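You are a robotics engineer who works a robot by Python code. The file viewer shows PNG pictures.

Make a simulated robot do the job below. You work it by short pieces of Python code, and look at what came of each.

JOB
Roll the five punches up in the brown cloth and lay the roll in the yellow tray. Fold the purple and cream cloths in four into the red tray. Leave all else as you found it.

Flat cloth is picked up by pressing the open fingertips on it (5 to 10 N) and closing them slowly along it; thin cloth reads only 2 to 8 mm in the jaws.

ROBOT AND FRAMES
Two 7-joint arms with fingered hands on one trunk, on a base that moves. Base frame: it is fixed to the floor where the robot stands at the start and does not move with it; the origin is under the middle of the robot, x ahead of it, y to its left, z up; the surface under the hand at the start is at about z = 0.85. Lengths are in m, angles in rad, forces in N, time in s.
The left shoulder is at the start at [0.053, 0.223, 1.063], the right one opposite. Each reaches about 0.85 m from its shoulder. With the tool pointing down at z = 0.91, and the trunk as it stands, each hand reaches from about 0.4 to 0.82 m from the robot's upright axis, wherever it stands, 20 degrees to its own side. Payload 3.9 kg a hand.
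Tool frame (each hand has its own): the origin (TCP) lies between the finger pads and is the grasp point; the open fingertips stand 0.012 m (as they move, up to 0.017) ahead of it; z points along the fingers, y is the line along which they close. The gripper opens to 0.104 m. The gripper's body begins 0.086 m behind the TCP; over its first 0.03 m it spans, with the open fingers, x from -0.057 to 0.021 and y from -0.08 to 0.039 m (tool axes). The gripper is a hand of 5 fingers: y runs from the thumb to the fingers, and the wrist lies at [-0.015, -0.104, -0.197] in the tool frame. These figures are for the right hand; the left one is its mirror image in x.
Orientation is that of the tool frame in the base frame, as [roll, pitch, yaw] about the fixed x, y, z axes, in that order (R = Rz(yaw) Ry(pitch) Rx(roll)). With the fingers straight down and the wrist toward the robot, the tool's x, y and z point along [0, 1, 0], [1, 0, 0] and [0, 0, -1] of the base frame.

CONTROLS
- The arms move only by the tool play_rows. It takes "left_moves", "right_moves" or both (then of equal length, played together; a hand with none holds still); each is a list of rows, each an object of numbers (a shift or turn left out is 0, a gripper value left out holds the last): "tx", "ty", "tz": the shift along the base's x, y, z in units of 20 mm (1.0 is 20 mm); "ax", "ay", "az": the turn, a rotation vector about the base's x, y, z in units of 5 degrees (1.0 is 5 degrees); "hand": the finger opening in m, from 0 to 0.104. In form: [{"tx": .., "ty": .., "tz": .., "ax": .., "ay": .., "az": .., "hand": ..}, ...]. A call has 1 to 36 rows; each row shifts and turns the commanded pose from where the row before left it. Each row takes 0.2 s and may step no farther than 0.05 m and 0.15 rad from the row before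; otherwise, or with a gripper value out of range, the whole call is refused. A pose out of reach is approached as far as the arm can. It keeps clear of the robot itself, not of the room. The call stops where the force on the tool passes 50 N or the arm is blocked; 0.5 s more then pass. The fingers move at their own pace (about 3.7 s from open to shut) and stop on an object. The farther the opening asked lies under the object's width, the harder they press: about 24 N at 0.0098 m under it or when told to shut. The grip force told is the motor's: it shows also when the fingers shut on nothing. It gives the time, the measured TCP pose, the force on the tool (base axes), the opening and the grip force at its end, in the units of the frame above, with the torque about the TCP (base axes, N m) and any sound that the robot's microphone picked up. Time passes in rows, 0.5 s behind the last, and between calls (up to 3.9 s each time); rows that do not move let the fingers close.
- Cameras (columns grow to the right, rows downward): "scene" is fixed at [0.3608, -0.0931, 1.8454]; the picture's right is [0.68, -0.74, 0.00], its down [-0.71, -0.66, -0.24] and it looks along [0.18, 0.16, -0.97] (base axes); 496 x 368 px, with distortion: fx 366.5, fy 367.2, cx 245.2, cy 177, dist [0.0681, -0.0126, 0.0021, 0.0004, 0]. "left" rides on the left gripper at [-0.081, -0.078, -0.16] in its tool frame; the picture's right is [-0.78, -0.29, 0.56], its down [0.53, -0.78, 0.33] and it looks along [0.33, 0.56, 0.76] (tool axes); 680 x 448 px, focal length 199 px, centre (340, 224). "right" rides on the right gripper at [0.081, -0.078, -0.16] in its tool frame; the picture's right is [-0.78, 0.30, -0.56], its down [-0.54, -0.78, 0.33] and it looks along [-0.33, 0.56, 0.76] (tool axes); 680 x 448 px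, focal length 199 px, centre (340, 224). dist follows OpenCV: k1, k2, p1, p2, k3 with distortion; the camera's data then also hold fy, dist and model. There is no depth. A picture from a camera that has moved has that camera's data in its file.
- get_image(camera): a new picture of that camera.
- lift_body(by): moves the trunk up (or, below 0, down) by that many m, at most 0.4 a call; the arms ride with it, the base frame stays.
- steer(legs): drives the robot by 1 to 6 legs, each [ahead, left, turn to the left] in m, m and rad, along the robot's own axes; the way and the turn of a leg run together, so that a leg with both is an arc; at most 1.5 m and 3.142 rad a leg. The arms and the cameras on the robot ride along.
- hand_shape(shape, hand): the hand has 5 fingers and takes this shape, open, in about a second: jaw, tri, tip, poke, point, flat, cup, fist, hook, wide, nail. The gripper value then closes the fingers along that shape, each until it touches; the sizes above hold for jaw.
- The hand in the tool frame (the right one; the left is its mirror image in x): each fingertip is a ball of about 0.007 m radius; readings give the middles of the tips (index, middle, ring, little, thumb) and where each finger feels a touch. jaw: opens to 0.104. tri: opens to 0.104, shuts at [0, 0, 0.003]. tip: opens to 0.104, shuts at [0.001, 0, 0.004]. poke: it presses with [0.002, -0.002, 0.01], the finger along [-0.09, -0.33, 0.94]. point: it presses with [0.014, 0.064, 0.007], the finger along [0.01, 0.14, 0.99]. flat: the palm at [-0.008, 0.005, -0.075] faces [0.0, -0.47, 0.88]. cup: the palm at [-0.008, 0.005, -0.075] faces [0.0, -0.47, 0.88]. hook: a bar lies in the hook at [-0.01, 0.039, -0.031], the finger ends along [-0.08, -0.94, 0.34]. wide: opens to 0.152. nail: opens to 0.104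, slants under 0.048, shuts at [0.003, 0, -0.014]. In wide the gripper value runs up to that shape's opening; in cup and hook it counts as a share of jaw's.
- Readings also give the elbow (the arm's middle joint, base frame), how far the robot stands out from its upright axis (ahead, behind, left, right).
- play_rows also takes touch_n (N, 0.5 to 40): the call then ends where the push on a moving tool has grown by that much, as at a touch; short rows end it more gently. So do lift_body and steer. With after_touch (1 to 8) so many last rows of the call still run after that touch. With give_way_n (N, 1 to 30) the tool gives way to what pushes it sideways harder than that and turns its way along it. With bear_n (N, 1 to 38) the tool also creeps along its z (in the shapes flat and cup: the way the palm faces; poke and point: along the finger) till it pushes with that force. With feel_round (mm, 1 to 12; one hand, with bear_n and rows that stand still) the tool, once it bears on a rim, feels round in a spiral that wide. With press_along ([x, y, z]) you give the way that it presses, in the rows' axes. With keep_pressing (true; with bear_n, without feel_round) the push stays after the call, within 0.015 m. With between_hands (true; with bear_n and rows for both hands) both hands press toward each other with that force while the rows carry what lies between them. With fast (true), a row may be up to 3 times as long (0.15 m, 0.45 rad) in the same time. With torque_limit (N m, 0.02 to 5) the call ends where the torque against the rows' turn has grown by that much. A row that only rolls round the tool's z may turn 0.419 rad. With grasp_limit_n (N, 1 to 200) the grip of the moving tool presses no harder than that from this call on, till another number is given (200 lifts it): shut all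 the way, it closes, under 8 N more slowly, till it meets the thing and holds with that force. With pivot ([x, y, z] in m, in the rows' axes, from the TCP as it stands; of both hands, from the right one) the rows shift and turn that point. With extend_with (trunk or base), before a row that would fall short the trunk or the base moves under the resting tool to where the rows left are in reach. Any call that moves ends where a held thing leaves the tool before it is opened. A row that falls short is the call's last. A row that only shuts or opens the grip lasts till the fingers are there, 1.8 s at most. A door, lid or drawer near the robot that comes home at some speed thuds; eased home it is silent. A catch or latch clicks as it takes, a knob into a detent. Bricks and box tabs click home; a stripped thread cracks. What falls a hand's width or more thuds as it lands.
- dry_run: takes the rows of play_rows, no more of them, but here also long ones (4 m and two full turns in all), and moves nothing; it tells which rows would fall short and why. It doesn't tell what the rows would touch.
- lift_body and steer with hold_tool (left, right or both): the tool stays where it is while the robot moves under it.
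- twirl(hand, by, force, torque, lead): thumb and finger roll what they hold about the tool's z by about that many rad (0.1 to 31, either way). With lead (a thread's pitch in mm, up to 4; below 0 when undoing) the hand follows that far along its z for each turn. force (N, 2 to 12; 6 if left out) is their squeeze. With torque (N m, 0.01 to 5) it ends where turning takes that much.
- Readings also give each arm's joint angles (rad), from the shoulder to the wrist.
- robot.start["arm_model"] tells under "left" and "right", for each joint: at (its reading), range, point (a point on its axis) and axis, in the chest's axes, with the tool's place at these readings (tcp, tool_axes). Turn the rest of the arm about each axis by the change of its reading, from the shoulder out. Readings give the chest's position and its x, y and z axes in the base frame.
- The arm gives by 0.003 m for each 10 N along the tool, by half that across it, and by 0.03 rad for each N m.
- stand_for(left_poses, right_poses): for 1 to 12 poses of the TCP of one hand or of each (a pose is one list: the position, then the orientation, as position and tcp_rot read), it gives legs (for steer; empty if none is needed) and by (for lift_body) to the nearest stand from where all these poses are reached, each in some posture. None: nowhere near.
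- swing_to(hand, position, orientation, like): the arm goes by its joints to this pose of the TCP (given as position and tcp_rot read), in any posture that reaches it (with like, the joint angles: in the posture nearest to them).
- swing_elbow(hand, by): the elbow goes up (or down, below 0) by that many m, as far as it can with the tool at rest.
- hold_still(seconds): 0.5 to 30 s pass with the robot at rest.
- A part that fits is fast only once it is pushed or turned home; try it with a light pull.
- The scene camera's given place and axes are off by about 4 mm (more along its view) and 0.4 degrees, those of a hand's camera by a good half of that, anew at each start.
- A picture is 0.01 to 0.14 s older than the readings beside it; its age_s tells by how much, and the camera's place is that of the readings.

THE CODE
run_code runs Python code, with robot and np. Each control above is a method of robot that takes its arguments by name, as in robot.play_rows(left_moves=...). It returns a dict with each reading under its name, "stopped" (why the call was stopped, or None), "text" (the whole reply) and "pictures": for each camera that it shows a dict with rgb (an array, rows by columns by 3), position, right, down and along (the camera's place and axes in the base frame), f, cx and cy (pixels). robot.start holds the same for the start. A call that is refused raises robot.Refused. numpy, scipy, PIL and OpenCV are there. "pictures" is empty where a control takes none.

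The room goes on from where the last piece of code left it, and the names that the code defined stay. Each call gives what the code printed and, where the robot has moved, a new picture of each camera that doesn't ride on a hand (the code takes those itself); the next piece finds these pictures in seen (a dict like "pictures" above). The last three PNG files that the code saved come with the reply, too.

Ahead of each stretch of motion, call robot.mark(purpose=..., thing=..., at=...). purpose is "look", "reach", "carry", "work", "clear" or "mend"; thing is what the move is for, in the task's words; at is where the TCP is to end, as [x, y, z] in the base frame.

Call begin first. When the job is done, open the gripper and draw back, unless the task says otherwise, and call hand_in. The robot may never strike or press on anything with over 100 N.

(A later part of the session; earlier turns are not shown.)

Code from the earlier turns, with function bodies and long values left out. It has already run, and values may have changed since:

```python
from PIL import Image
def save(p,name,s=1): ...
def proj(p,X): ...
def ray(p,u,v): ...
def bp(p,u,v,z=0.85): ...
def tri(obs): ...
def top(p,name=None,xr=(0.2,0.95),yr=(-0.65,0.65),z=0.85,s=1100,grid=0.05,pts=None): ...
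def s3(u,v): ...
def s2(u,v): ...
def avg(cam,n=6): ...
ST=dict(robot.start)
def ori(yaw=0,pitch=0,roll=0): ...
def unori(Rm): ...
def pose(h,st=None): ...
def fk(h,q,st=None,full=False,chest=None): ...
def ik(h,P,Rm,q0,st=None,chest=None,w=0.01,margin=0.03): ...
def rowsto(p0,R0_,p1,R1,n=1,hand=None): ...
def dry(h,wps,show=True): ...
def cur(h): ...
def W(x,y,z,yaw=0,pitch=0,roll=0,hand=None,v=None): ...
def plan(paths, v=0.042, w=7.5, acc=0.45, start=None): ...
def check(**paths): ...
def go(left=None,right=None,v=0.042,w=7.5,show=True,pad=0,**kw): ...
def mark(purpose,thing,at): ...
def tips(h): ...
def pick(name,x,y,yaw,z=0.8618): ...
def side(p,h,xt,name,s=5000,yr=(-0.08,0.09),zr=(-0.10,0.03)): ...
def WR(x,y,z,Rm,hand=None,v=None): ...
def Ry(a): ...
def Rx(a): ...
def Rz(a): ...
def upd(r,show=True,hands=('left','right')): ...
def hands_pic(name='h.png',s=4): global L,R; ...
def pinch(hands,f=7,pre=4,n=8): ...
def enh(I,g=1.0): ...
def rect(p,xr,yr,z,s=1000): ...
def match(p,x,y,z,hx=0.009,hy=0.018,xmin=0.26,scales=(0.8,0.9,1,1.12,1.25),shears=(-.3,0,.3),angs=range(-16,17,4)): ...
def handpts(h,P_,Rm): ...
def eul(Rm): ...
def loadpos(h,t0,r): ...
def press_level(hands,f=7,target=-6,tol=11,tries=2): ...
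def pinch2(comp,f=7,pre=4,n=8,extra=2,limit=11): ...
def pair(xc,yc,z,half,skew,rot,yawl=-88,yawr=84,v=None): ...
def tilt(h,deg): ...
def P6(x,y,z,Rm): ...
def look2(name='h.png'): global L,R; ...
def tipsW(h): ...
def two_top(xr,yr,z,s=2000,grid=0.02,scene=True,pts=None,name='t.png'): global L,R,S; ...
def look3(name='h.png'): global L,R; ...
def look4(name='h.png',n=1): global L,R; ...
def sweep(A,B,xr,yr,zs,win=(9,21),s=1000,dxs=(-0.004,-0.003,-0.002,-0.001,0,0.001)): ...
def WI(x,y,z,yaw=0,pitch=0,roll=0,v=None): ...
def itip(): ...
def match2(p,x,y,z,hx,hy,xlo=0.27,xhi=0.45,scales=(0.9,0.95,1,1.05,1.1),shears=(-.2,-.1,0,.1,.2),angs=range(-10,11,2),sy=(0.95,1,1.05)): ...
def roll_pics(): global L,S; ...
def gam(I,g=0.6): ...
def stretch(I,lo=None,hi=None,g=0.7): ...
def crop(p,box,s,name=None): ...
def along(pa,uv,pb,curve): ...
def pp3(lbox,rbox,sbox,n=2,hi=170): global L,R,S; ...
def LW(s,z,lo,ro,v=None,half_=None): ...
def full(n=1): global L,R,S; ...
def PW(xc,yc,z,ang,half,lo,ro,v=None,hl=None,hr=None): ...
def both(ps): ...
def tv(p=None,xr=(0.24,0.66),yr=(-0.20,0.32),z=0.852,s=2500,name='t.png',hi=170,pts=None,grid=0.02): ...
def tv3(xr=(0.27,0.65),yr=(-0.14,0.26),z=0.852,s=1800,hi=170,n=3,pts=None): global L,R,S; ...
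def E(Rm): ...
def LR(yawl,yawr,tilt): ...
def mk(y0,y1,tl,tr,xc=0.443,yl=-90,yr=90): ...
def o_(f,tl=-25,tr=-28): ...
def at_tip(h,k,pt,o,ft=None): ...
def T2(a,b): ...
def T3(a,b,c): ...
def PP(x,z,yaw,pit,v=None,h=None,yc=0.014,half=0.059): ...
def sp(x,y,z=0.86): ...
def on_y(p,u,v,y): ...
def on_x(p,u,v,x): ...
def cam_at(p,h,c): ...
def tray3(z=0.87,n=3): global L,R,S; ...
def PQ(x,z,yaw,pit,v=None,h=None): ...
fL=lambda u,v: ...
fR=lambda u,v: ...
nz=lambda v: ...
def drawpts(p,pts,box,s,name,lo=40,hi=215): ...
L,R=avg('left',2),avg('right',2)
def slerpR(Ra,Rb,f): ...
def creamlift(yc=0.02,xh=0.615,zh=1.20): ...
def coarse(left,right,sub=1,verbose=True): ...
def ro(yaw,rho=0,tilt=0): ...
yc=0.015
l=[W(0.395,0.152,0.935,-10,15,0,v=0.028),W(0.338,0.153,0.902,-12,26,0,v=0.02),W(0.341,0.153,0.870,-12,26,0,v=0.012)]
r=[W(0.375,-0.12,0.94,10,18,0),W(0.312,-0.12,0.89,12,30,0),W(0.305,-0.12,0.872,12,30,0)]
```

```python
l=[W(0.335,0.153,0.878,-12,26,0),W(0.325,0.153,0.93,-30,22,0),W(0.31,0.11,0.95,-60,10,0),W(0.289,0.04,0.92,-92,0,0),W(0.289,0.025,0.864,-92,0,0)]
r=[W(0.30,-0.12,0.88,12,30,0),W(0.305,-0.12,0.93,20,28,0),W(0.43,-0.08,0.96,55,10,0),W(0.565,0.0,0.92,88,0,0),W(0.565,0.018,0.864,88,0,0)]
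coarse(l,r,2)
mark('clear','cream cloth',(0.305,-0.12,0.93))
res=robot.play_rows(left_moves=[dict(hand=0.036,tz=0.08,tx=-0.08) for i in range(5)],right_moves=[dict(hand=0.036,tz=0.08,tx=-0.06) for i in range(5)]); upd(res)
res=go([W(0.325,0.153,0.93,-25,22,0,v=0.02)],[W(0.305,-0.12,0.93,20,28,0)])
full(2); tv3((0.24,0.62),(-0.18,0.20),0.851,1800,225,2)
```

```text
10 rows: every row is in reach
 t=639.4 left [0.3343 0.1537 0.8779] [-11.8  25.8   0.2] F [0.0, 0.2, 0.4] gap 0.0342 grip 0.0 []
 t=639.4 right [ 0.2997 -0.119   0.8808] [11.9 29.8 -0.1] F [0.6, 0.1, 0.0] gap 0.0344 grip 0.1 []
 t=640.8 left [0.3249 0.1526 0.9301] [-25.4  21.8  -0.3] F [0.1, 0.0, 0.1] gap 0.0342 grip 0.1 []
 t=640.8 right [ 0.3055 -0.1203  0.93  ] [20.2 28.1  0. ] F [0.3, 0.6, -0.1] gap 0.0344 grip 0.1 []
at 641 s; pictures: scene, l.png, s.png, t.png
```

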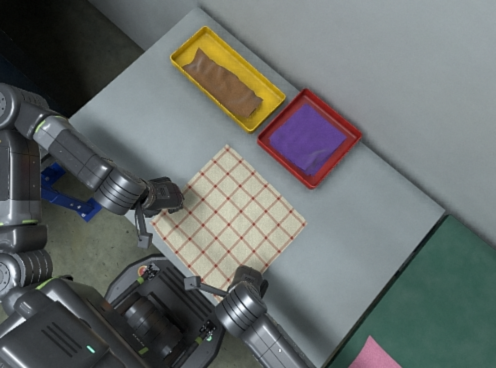

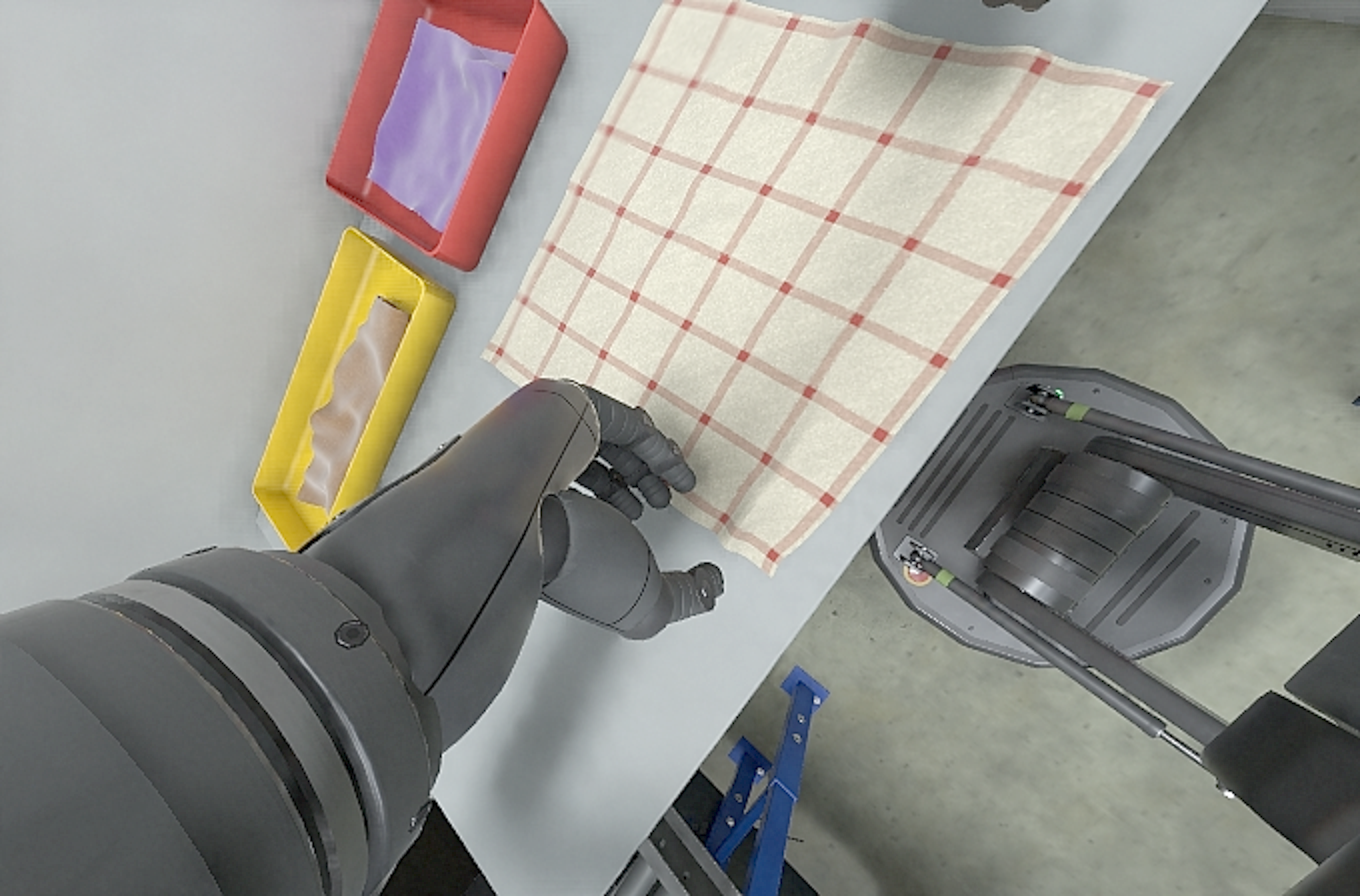

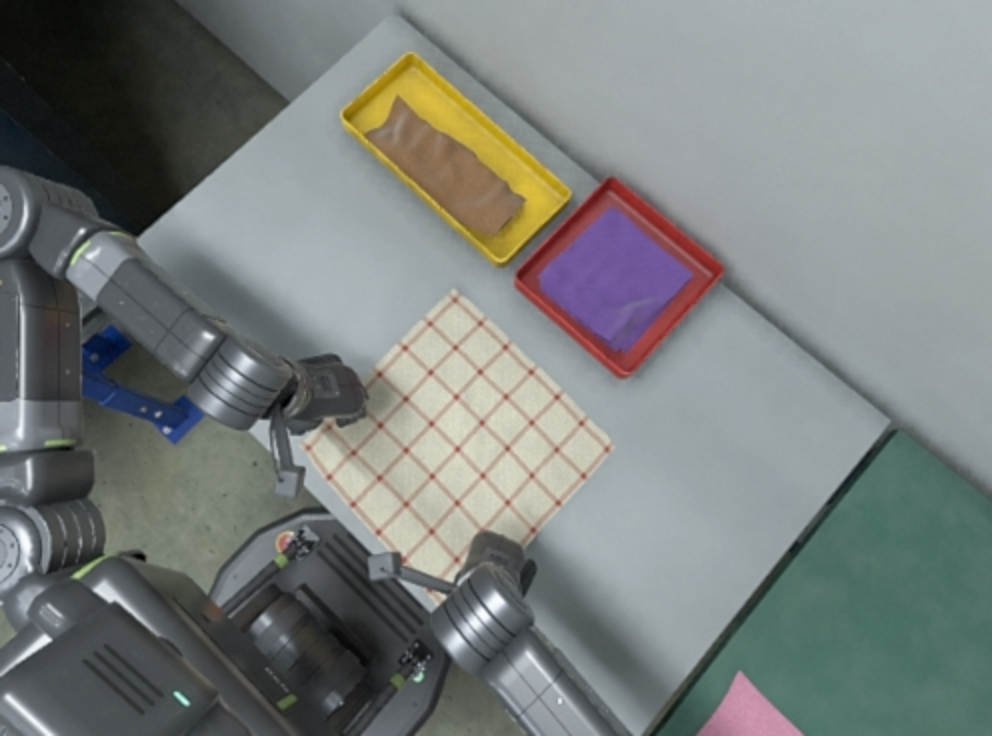

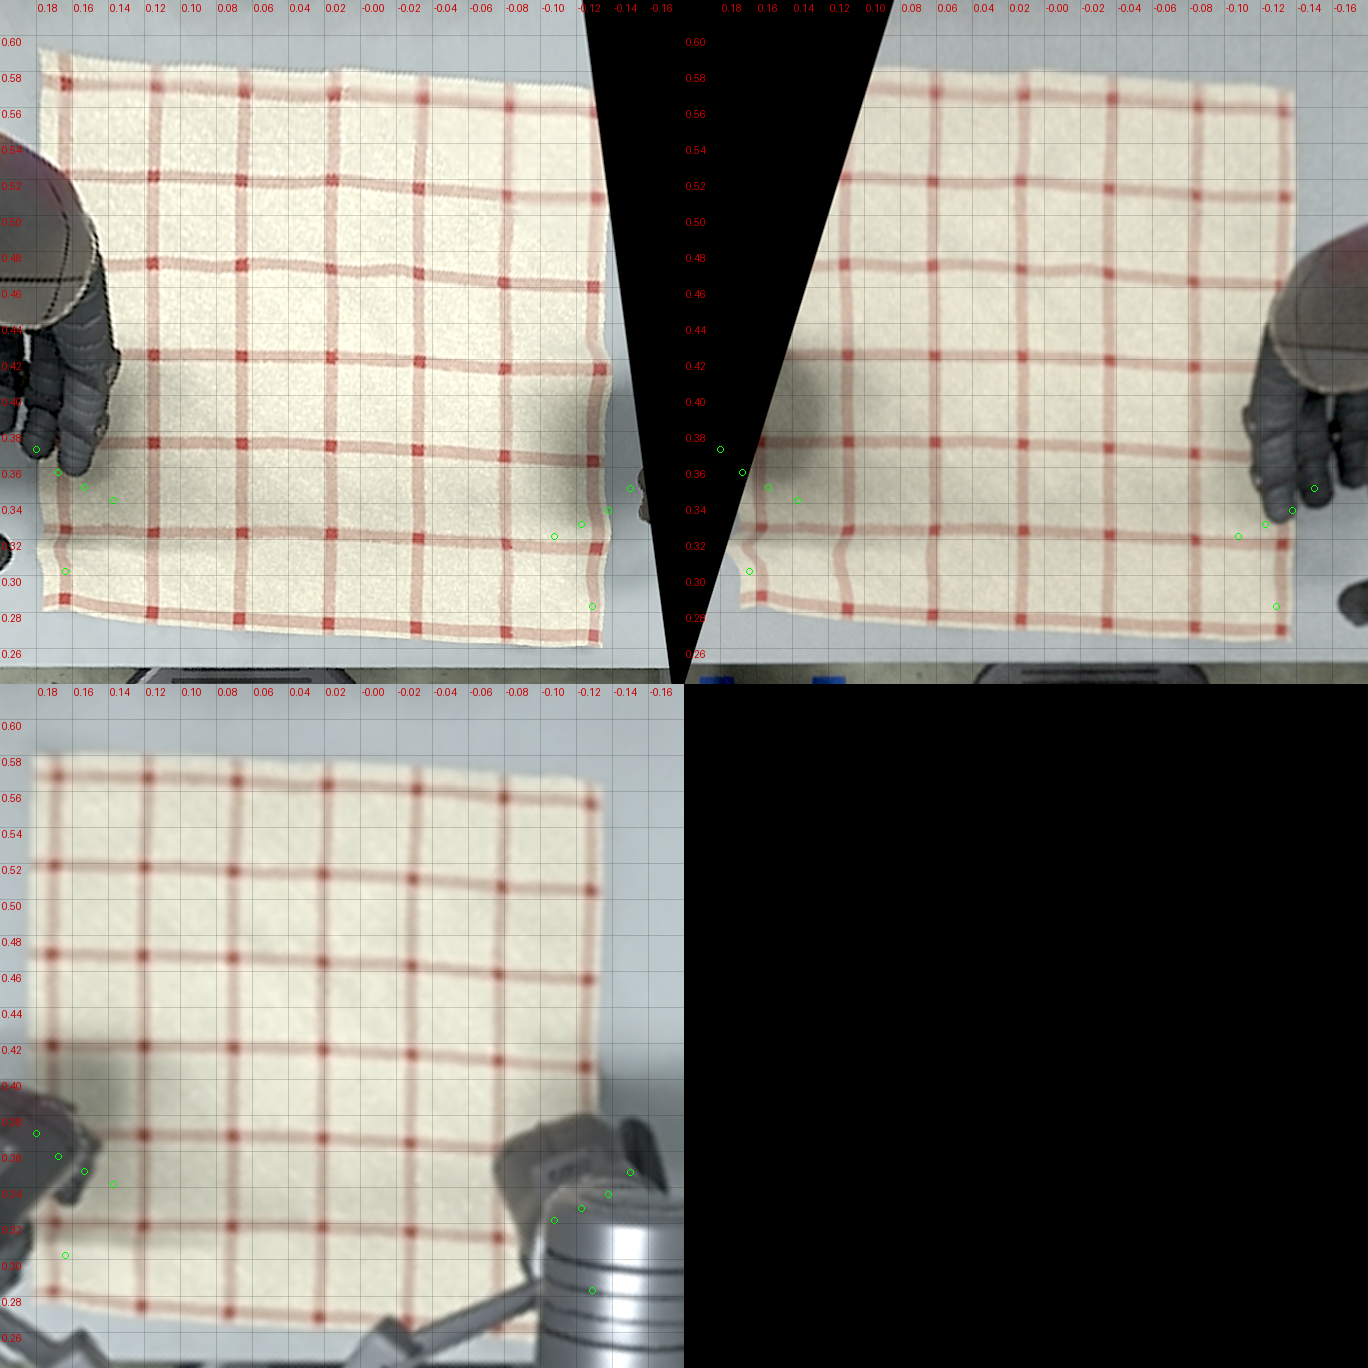

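```python
l=[W(0.305,0.10,0.935,-62,8,0),W(0.284,0.019,0.895,-92,0,0)]
r=[W(0.43,-0.07,0.945,55,10,0),W(0.565,0.0165,0.895,88,0,0)]
ok=check(left=l+[W(0.284,0.019,0.862,-92,0,0)],right=r+[W(0.565,0.0165,0.862,88,0,0)])
if ok:
    mark('reach','cream cloth',(0.284,0.019,0.8645))
    res=go(l,r); tv3((0.24,0.62),(-0.17,0.21),0.851,1800,225,2)
```

```text
13 rows: every row is in reach
 t=643.7 left [0.2836 0.019  0.8947] [-91.8   0.1   0. ] F [-0.1, 0.0, 0.6] gap 0.0342 grip 0.1 []
 t=643.7 right [0.5644 0.0171 0.8944] [87.9 -0.1 -0. ] F [0.3, 0.3, 0.1] gap 0.0344 grip 0.0 []
at 644 s; pictures: scene, t.png
```

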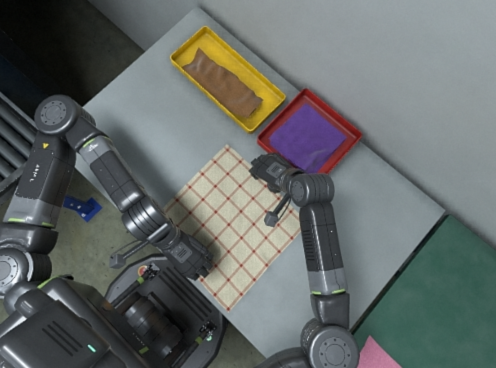

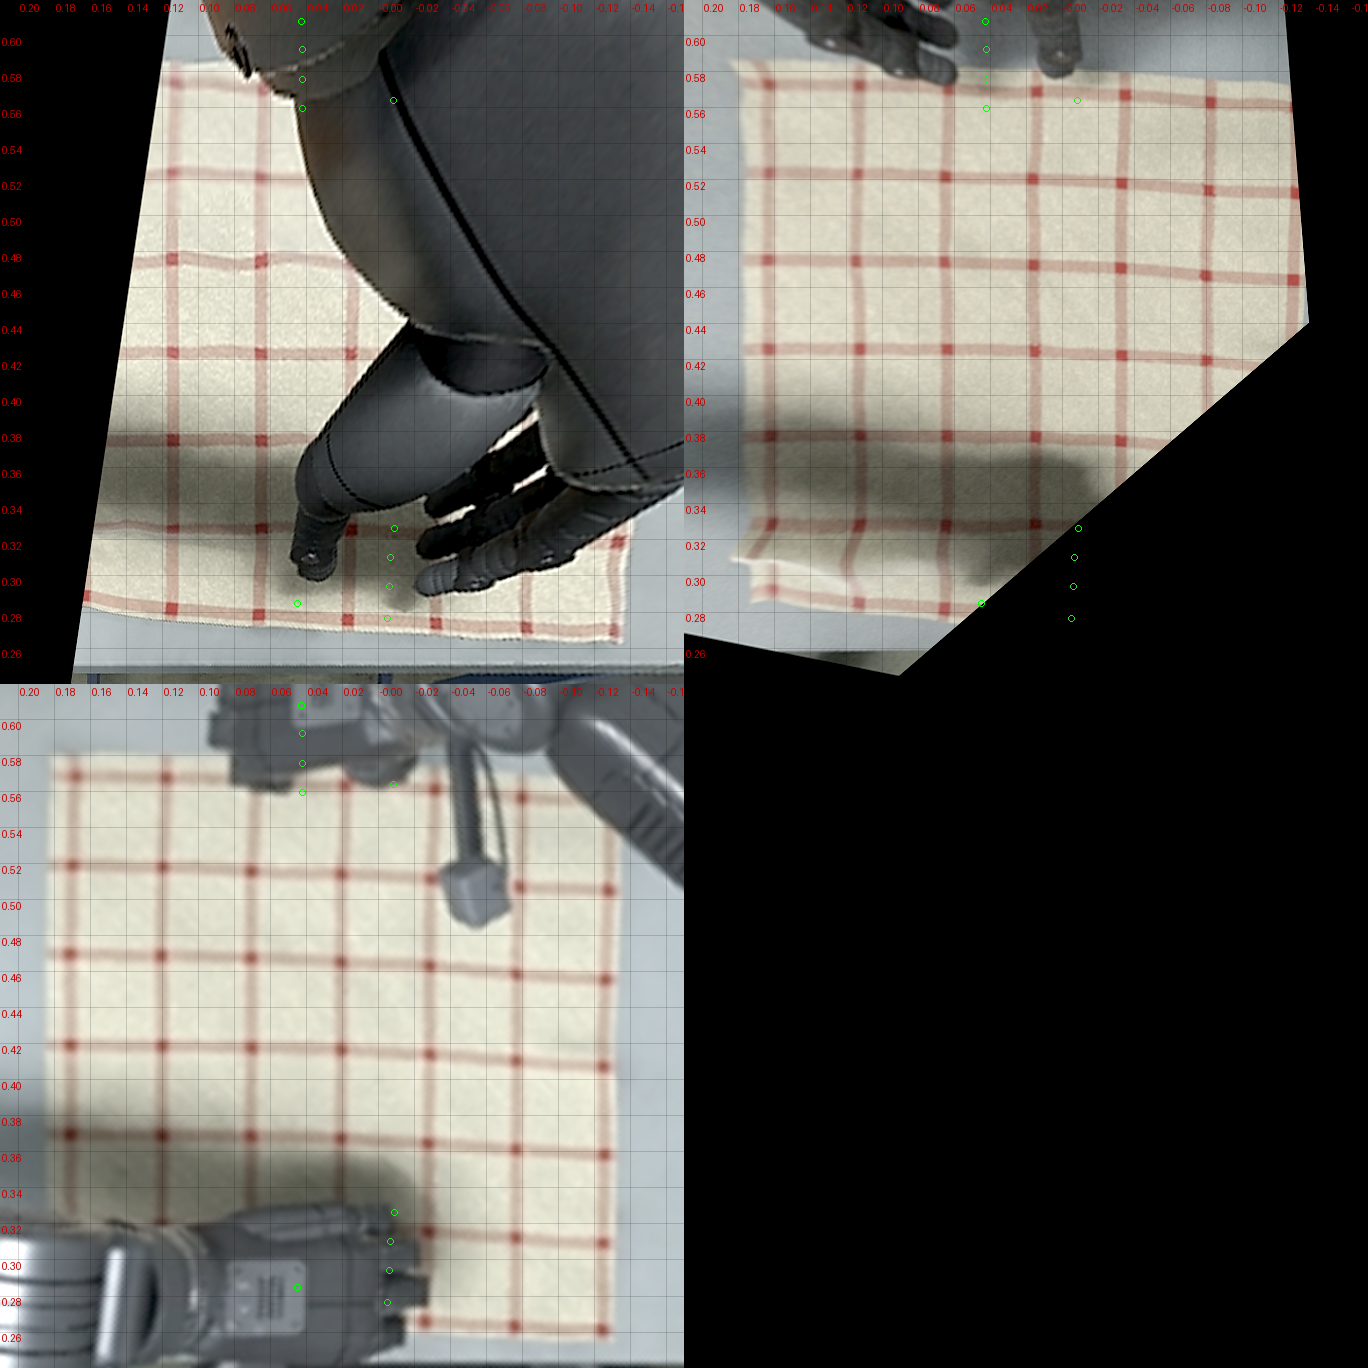

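```python
res=go([W(0.2845,0.020,0.8645,-92,0,0,v=0.014)],[W(0.565,0.018,0.8645,88,0,0)])
if not res['stopped']:
    print(tipsW('left'),tipsW('right'))
    res=pinch2({'left':(0,0),'right':(0,0)})
    tv3((0.24,0.62),(-0.17,0.21),0.851,1800,225,2)
```

```text
t=644.8 left [0.2845 0.0207 0.8648] [-91.8   0.1  -0.1] F [-0.3, 0.1, 0.3] gap 0.0342 grip 0.1 []
 t=644.8 right [0.565  0.0177 0.8643] [87.9 -0.1 -0. ] F [0.6, 0.1, -0.2] gap 0.0344 grip 0.0 []
[array([ 0.27703153, -0.00377531,  0.86167407]), array([ 0.29480472, -0.00482446,  0.86023768]), array([ 0.31120809, -0.00523977,  0.86440503]), array([ 0.32736807, -0.00756103,  0.87646972]), array([0.28540064, 0.04668884, 0.86214122])] [array([0.5602114, 0.0426997, 0.8594395]), array([0.57661865, 0.04259778, 0.8604403 ]), array([0.593133  , 0.04268778, 0.86414141]), array([0.60876569, 0.04329525, 0.8773433 ]), array([ 0.5646669 , -0.00779928,  0.86075939])]
 t=649.5 left [0.2853 0.0199 0.8625] [-92.2  -0.1   0.2] F [-0.1, -0.9, 7.1] gap 0.0 grip 11.1 []
 t=649.5 right [0.5654 0.0176 0.8624] [87.8 -0.3 -0.1] F [-0.2, 0.0, 7.0] gap 0.0 grip 10.7 []
left [[-0.0049, 0.0009, 0.0022], [0.0105, 0.0009, 0.0047], [0.0278, -0.0001, -0.0002], [0.0437, 0.0023, -0.0117], [0.003, -0.0049, 0.0023]]
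right [[0.0065, 0.0019, 0.0037], [-0.0108, 0.0025, 0.0028], [-0.0269, -0.0003, 0.0003], [-0.043, 0.0018, -0.0116], [-0.002, -0.0022, 0.002]]
at 650 s; pictures: scene, t.png
```

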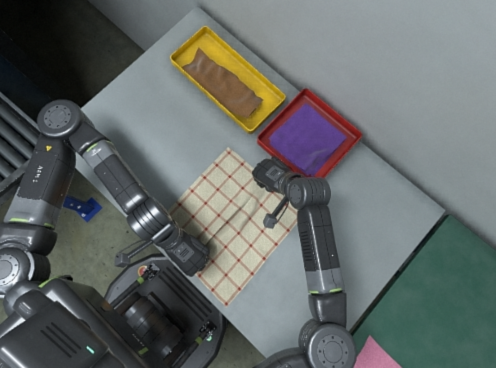

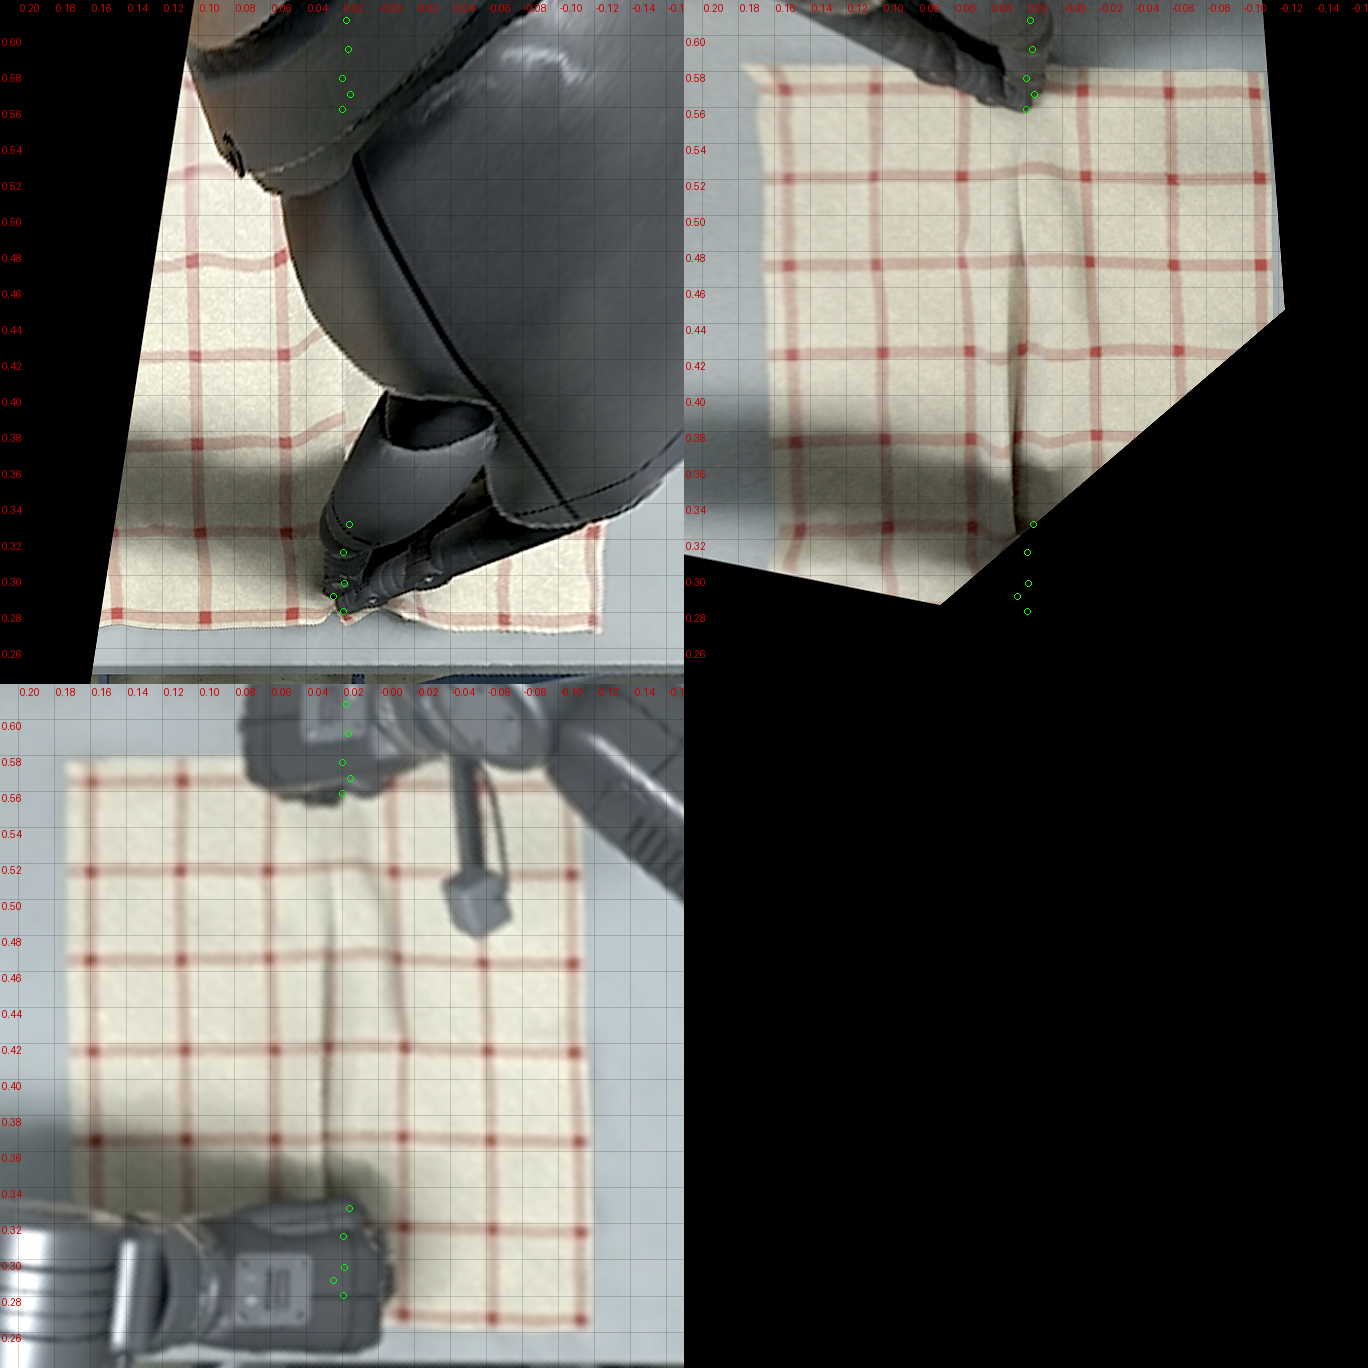

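```python
L,R=avg('left',4),avg('right',6)
I=Image.new('RGB',(1600,800))
for i,(p,h) in enumerate(((L,'left'),(R,'right'))):
    u,v=proj(p,pose(h)[0])[:2]
    im=Image.fromarray(p['rgb']).crop((int(u)-60,int(v)-60,int(u)+60,int(v)+60)).resize((800,800),Image.BICUBIC)
    I.paste(gam(im,0.7),(800*i,0))
I.save('c.png')
print(ST.get('left_touch'),ST.get('right_touch'))
print(res['text'])
```

```text
None None
clock: 649.5
left_position: [0.2853, 0.0199, 0.8625]
left_tcp_rot: [3.14, -0.003, -0.038]
left_wrist_force: [-0.1, -0.9, 7.1]
left_mean force: [-0.07, 0.12, 6.51]
left_torque: [0.04, -0.03, -0.03]
left_finger_gap: 0.0
left_gripper_force: 11.1
left_shape: jaw
left_fingertips: [[-0.0049, 0.0009, 0.0022], [0.0105, 0.0009, 0.0047], [0.0278, -0.0001, -0.0002], [0.0437, 0.0023, -0.0117], [0.003, -0.0049, 0.0023]]
left_joint angles: [1.595, 0.656, -1.445, 2.37, 1.464, -1.031, 0.106]
left_elbow: [0.322, 0.425, 1.029]
right_position: [0.5654, 0.0176, 0.8624]
right_tcp_rot: [3.136, 0.002, 3.103]
right_wrist_force: [-0.2, 0.0, 7.0]
right_mean force: [0.14, -0.39, 6.56]
right_torque: [-0.05, 0.07, 0.03]
right_finger_gap: 0.0
right_gripper_force: 10.7
right_shape: jaw
right_fingertips: [[0.0065, 0.0019, 0.0037], [-0.0108, 0.0025, 0.0028], [-0.0269, -0.0003, 0.0003], [-0.043, 0.0018, -0.0116], [-0.002, -0.0022, 0.002]]
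right_joint angles: [1.686, 0.382, -1.51, 1.26, 1.946, -1.098, -0.749]
right_elbow: [0.367, -0.309, 1.051]
left joints allow a turn about the tool's z of: [3.491, -0.349]
right joints allow a turn about the tool's z of: [3.491, -0.873]
trunk travel left (down, up): [-0.184, 0.207]
robot x, y, heading: [0.0001, 0.02, 0.003]
stands out: [0.63, 0.42, 0.47, 0.4]
chest position: [0.0158, 0.0166, 1.0672]
chest axes: [[0.9882, 0.0042, -0.1533], [-0.0043, 1.0, -0.0001], [0.1533, 0.0008, 0.9882]]
at 650 s; pictures: c.png
```

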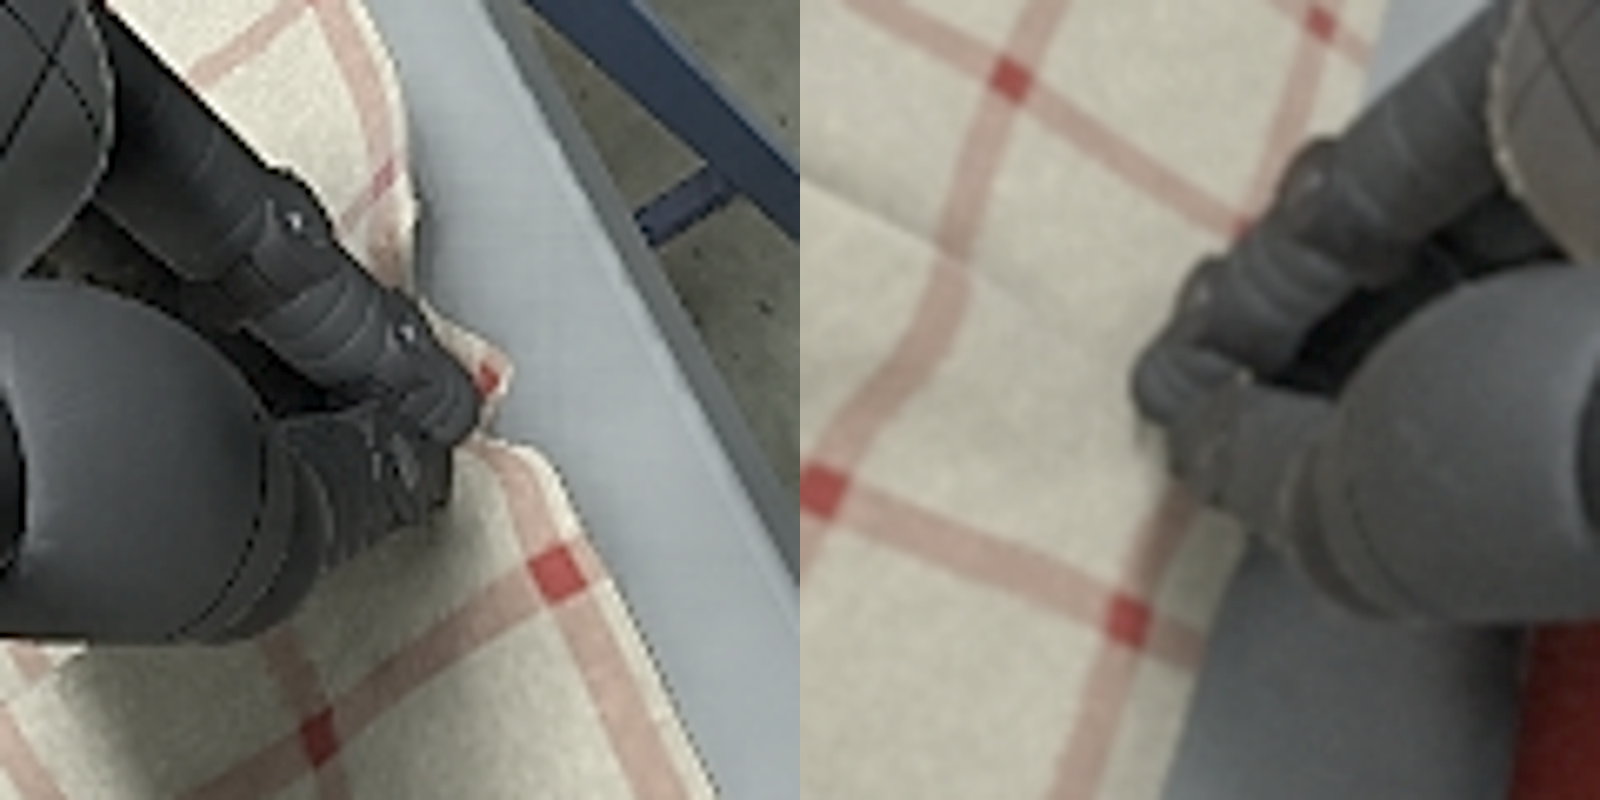

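```python
mark('work','cream cloth',(0.30,0.16,1.055))
res=go([W(0.286,0.020,0.892,-92,0,0,v=0.012)],[W(0.565,0.018,0.892,88,0,0)])
print(ST['left_fingertips'],ST['right_fingertips'])
tv3((0.24,0.62),(-0.17,0.21),0.851,1800,225,2)
def close2(r=70,name='c.png',g=0.7):
    I=Image.new('RGB',(1600,800))
    for i,(p,h) in enumerate(((L,'left'),(R,'right'))):
        u,v=proj(p,pose(h)[0])[:2]
        im=Image.fromarray(p['rgb']).crop((int(u)-r,int(v)-r,int(u)+r,int(v)+r)).resize((800,800),Image.BICUBIC)
        I.paste(gam(im,g),(800*i,0))
    I.save(name)
close2(90)
```

```text
t=650.8 left [0.2856 0.021  0.8889] [-91.8   0.    0. ] F [-0.6, 0.1, 0.0] gap 0.0 grip 2.6 []
 t=650.8 right [0.5645 0.018  0.8876] [88.3 -0.1  0.1] F [0.3, 0.4, -0.1] gap 0.0 grip 3.5 []
[[-0.0065, 0.0042, 0.0039], [0.0118, 0.004, 0.0047], [0.0282, 0.0026, 0.0004], [0.0432, 0.0063, -0.012], [0.0018, -0.005, 0.003]] [[0.0064, 0.0032, 0.0039], [-0.0122, 0.003, 0.004], [-0.0266, 0.0032, 0.0001], [-0.0419, 0.0048, -0.0117], [-0.0025, -0.0021, 0.0015]]
at 653 s; pictures: scene, t.png, c.png
```

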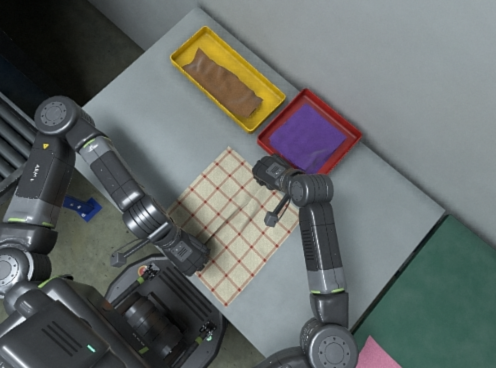

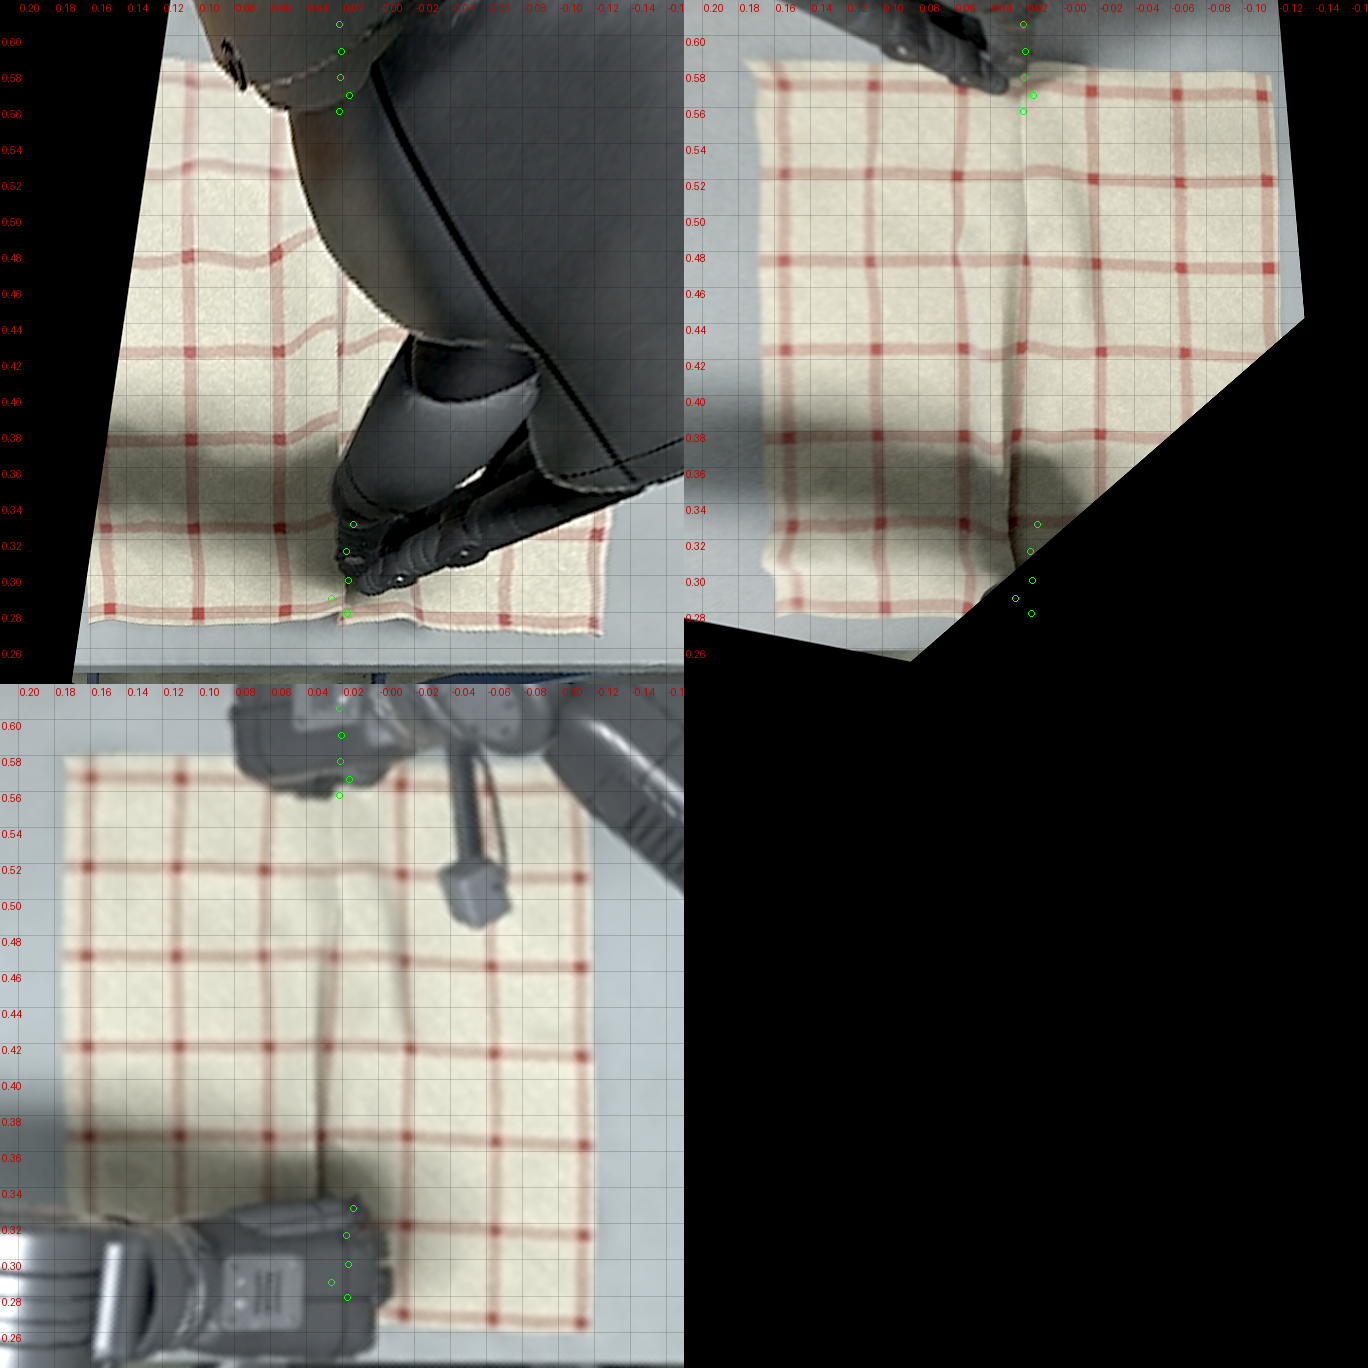

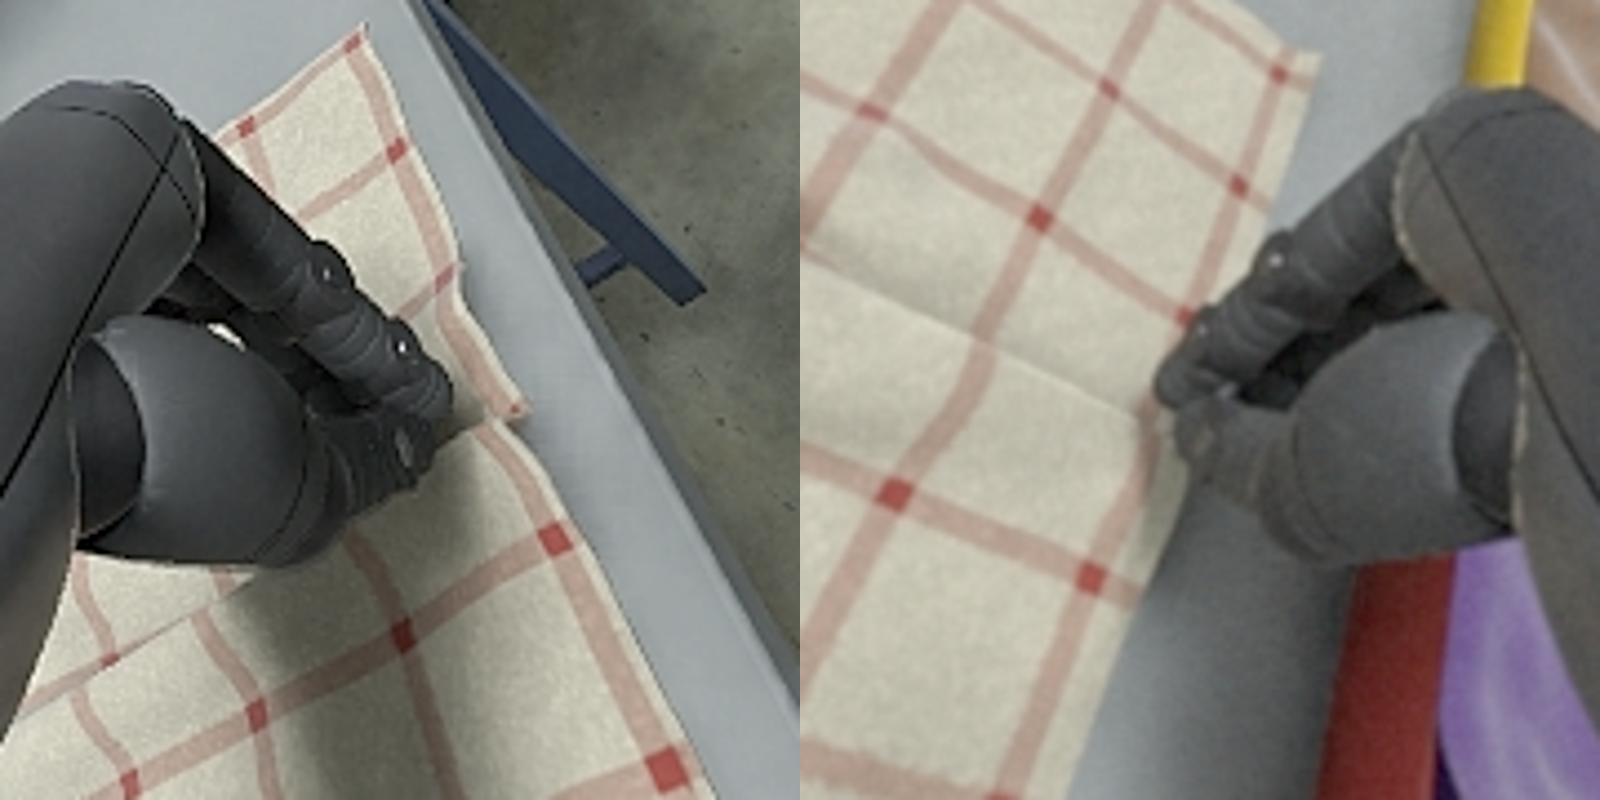

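```python
mark('mend','cream cloth',(0.288,0.019,0.8625))
res=go([W(0.288,0.019,0.884,-91,0,0,hand=0.042,v=0.003),W(0.288,0.019,0.8650,-91,0,0,v=0.010)],[W(0.563,0.019,0.884,89,0,0,hand=0.042),W(0.563,0.019,0.8650,89,0,0)])
if not res['stopped']:
    rows=[{} for i in range(3)]+[dict(hand=float(h)) for h in np.linspace(0.046,0.068,6)]+[{}]
    res=robot.play_rows(left_moves=rows,right_moves=rows,bear_n=4); upd(res)
    print(ST['left_fingertips'],ST['right_fingertips'])
    tv3((0.24,0.62),(-0.17,0.21),0.851,1800,225,2); close2(90)
```

```text
t=655.0 left [0.2876 0.0189 0.865 ] [-91.3   0.   -0.1] F [-0.1, 0.1, 0.3] gap 0.0433 grip 0.0 []
 t=655.0 right [0.5632 0.0187 0.8647] [88.8  0.3 -0.2] F [0.1, 0.0, 0.4] gap 0.0426 grip 0.1 []
 t=658.0 left [0.2883 0.0183 0.8625] [-91.3  -0.2   0.1] F [0.0, 0.3, 6.7] gap 0.0571 grip 5.0 []
 t=658.0 right [0.5636 0.019  0.8625] [88.8 -0.  -0.4] F [0.4, 0.0, 3.4] gap 0.0716 grip 8.2 []
[[-0.0065, 0.036, 0.0042], [0.0111, 0.0369, 0.0042], [0.0286, 0.0362, 0.0003], [0.0415, 0.0383, -0.0119], [-0.0002, -0.033, 0.0027]] [[0.006, 0.0417, 0.0043], [-0.0112, 0.0441, 0.0044], [-0.0287, 0.0406, 0.0002], [-0.0427, 0.0421, -0.0119], [0.0007, -0.0417, 0.0027]]
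at 659 s; pictures: scene, t.png, c.png
```

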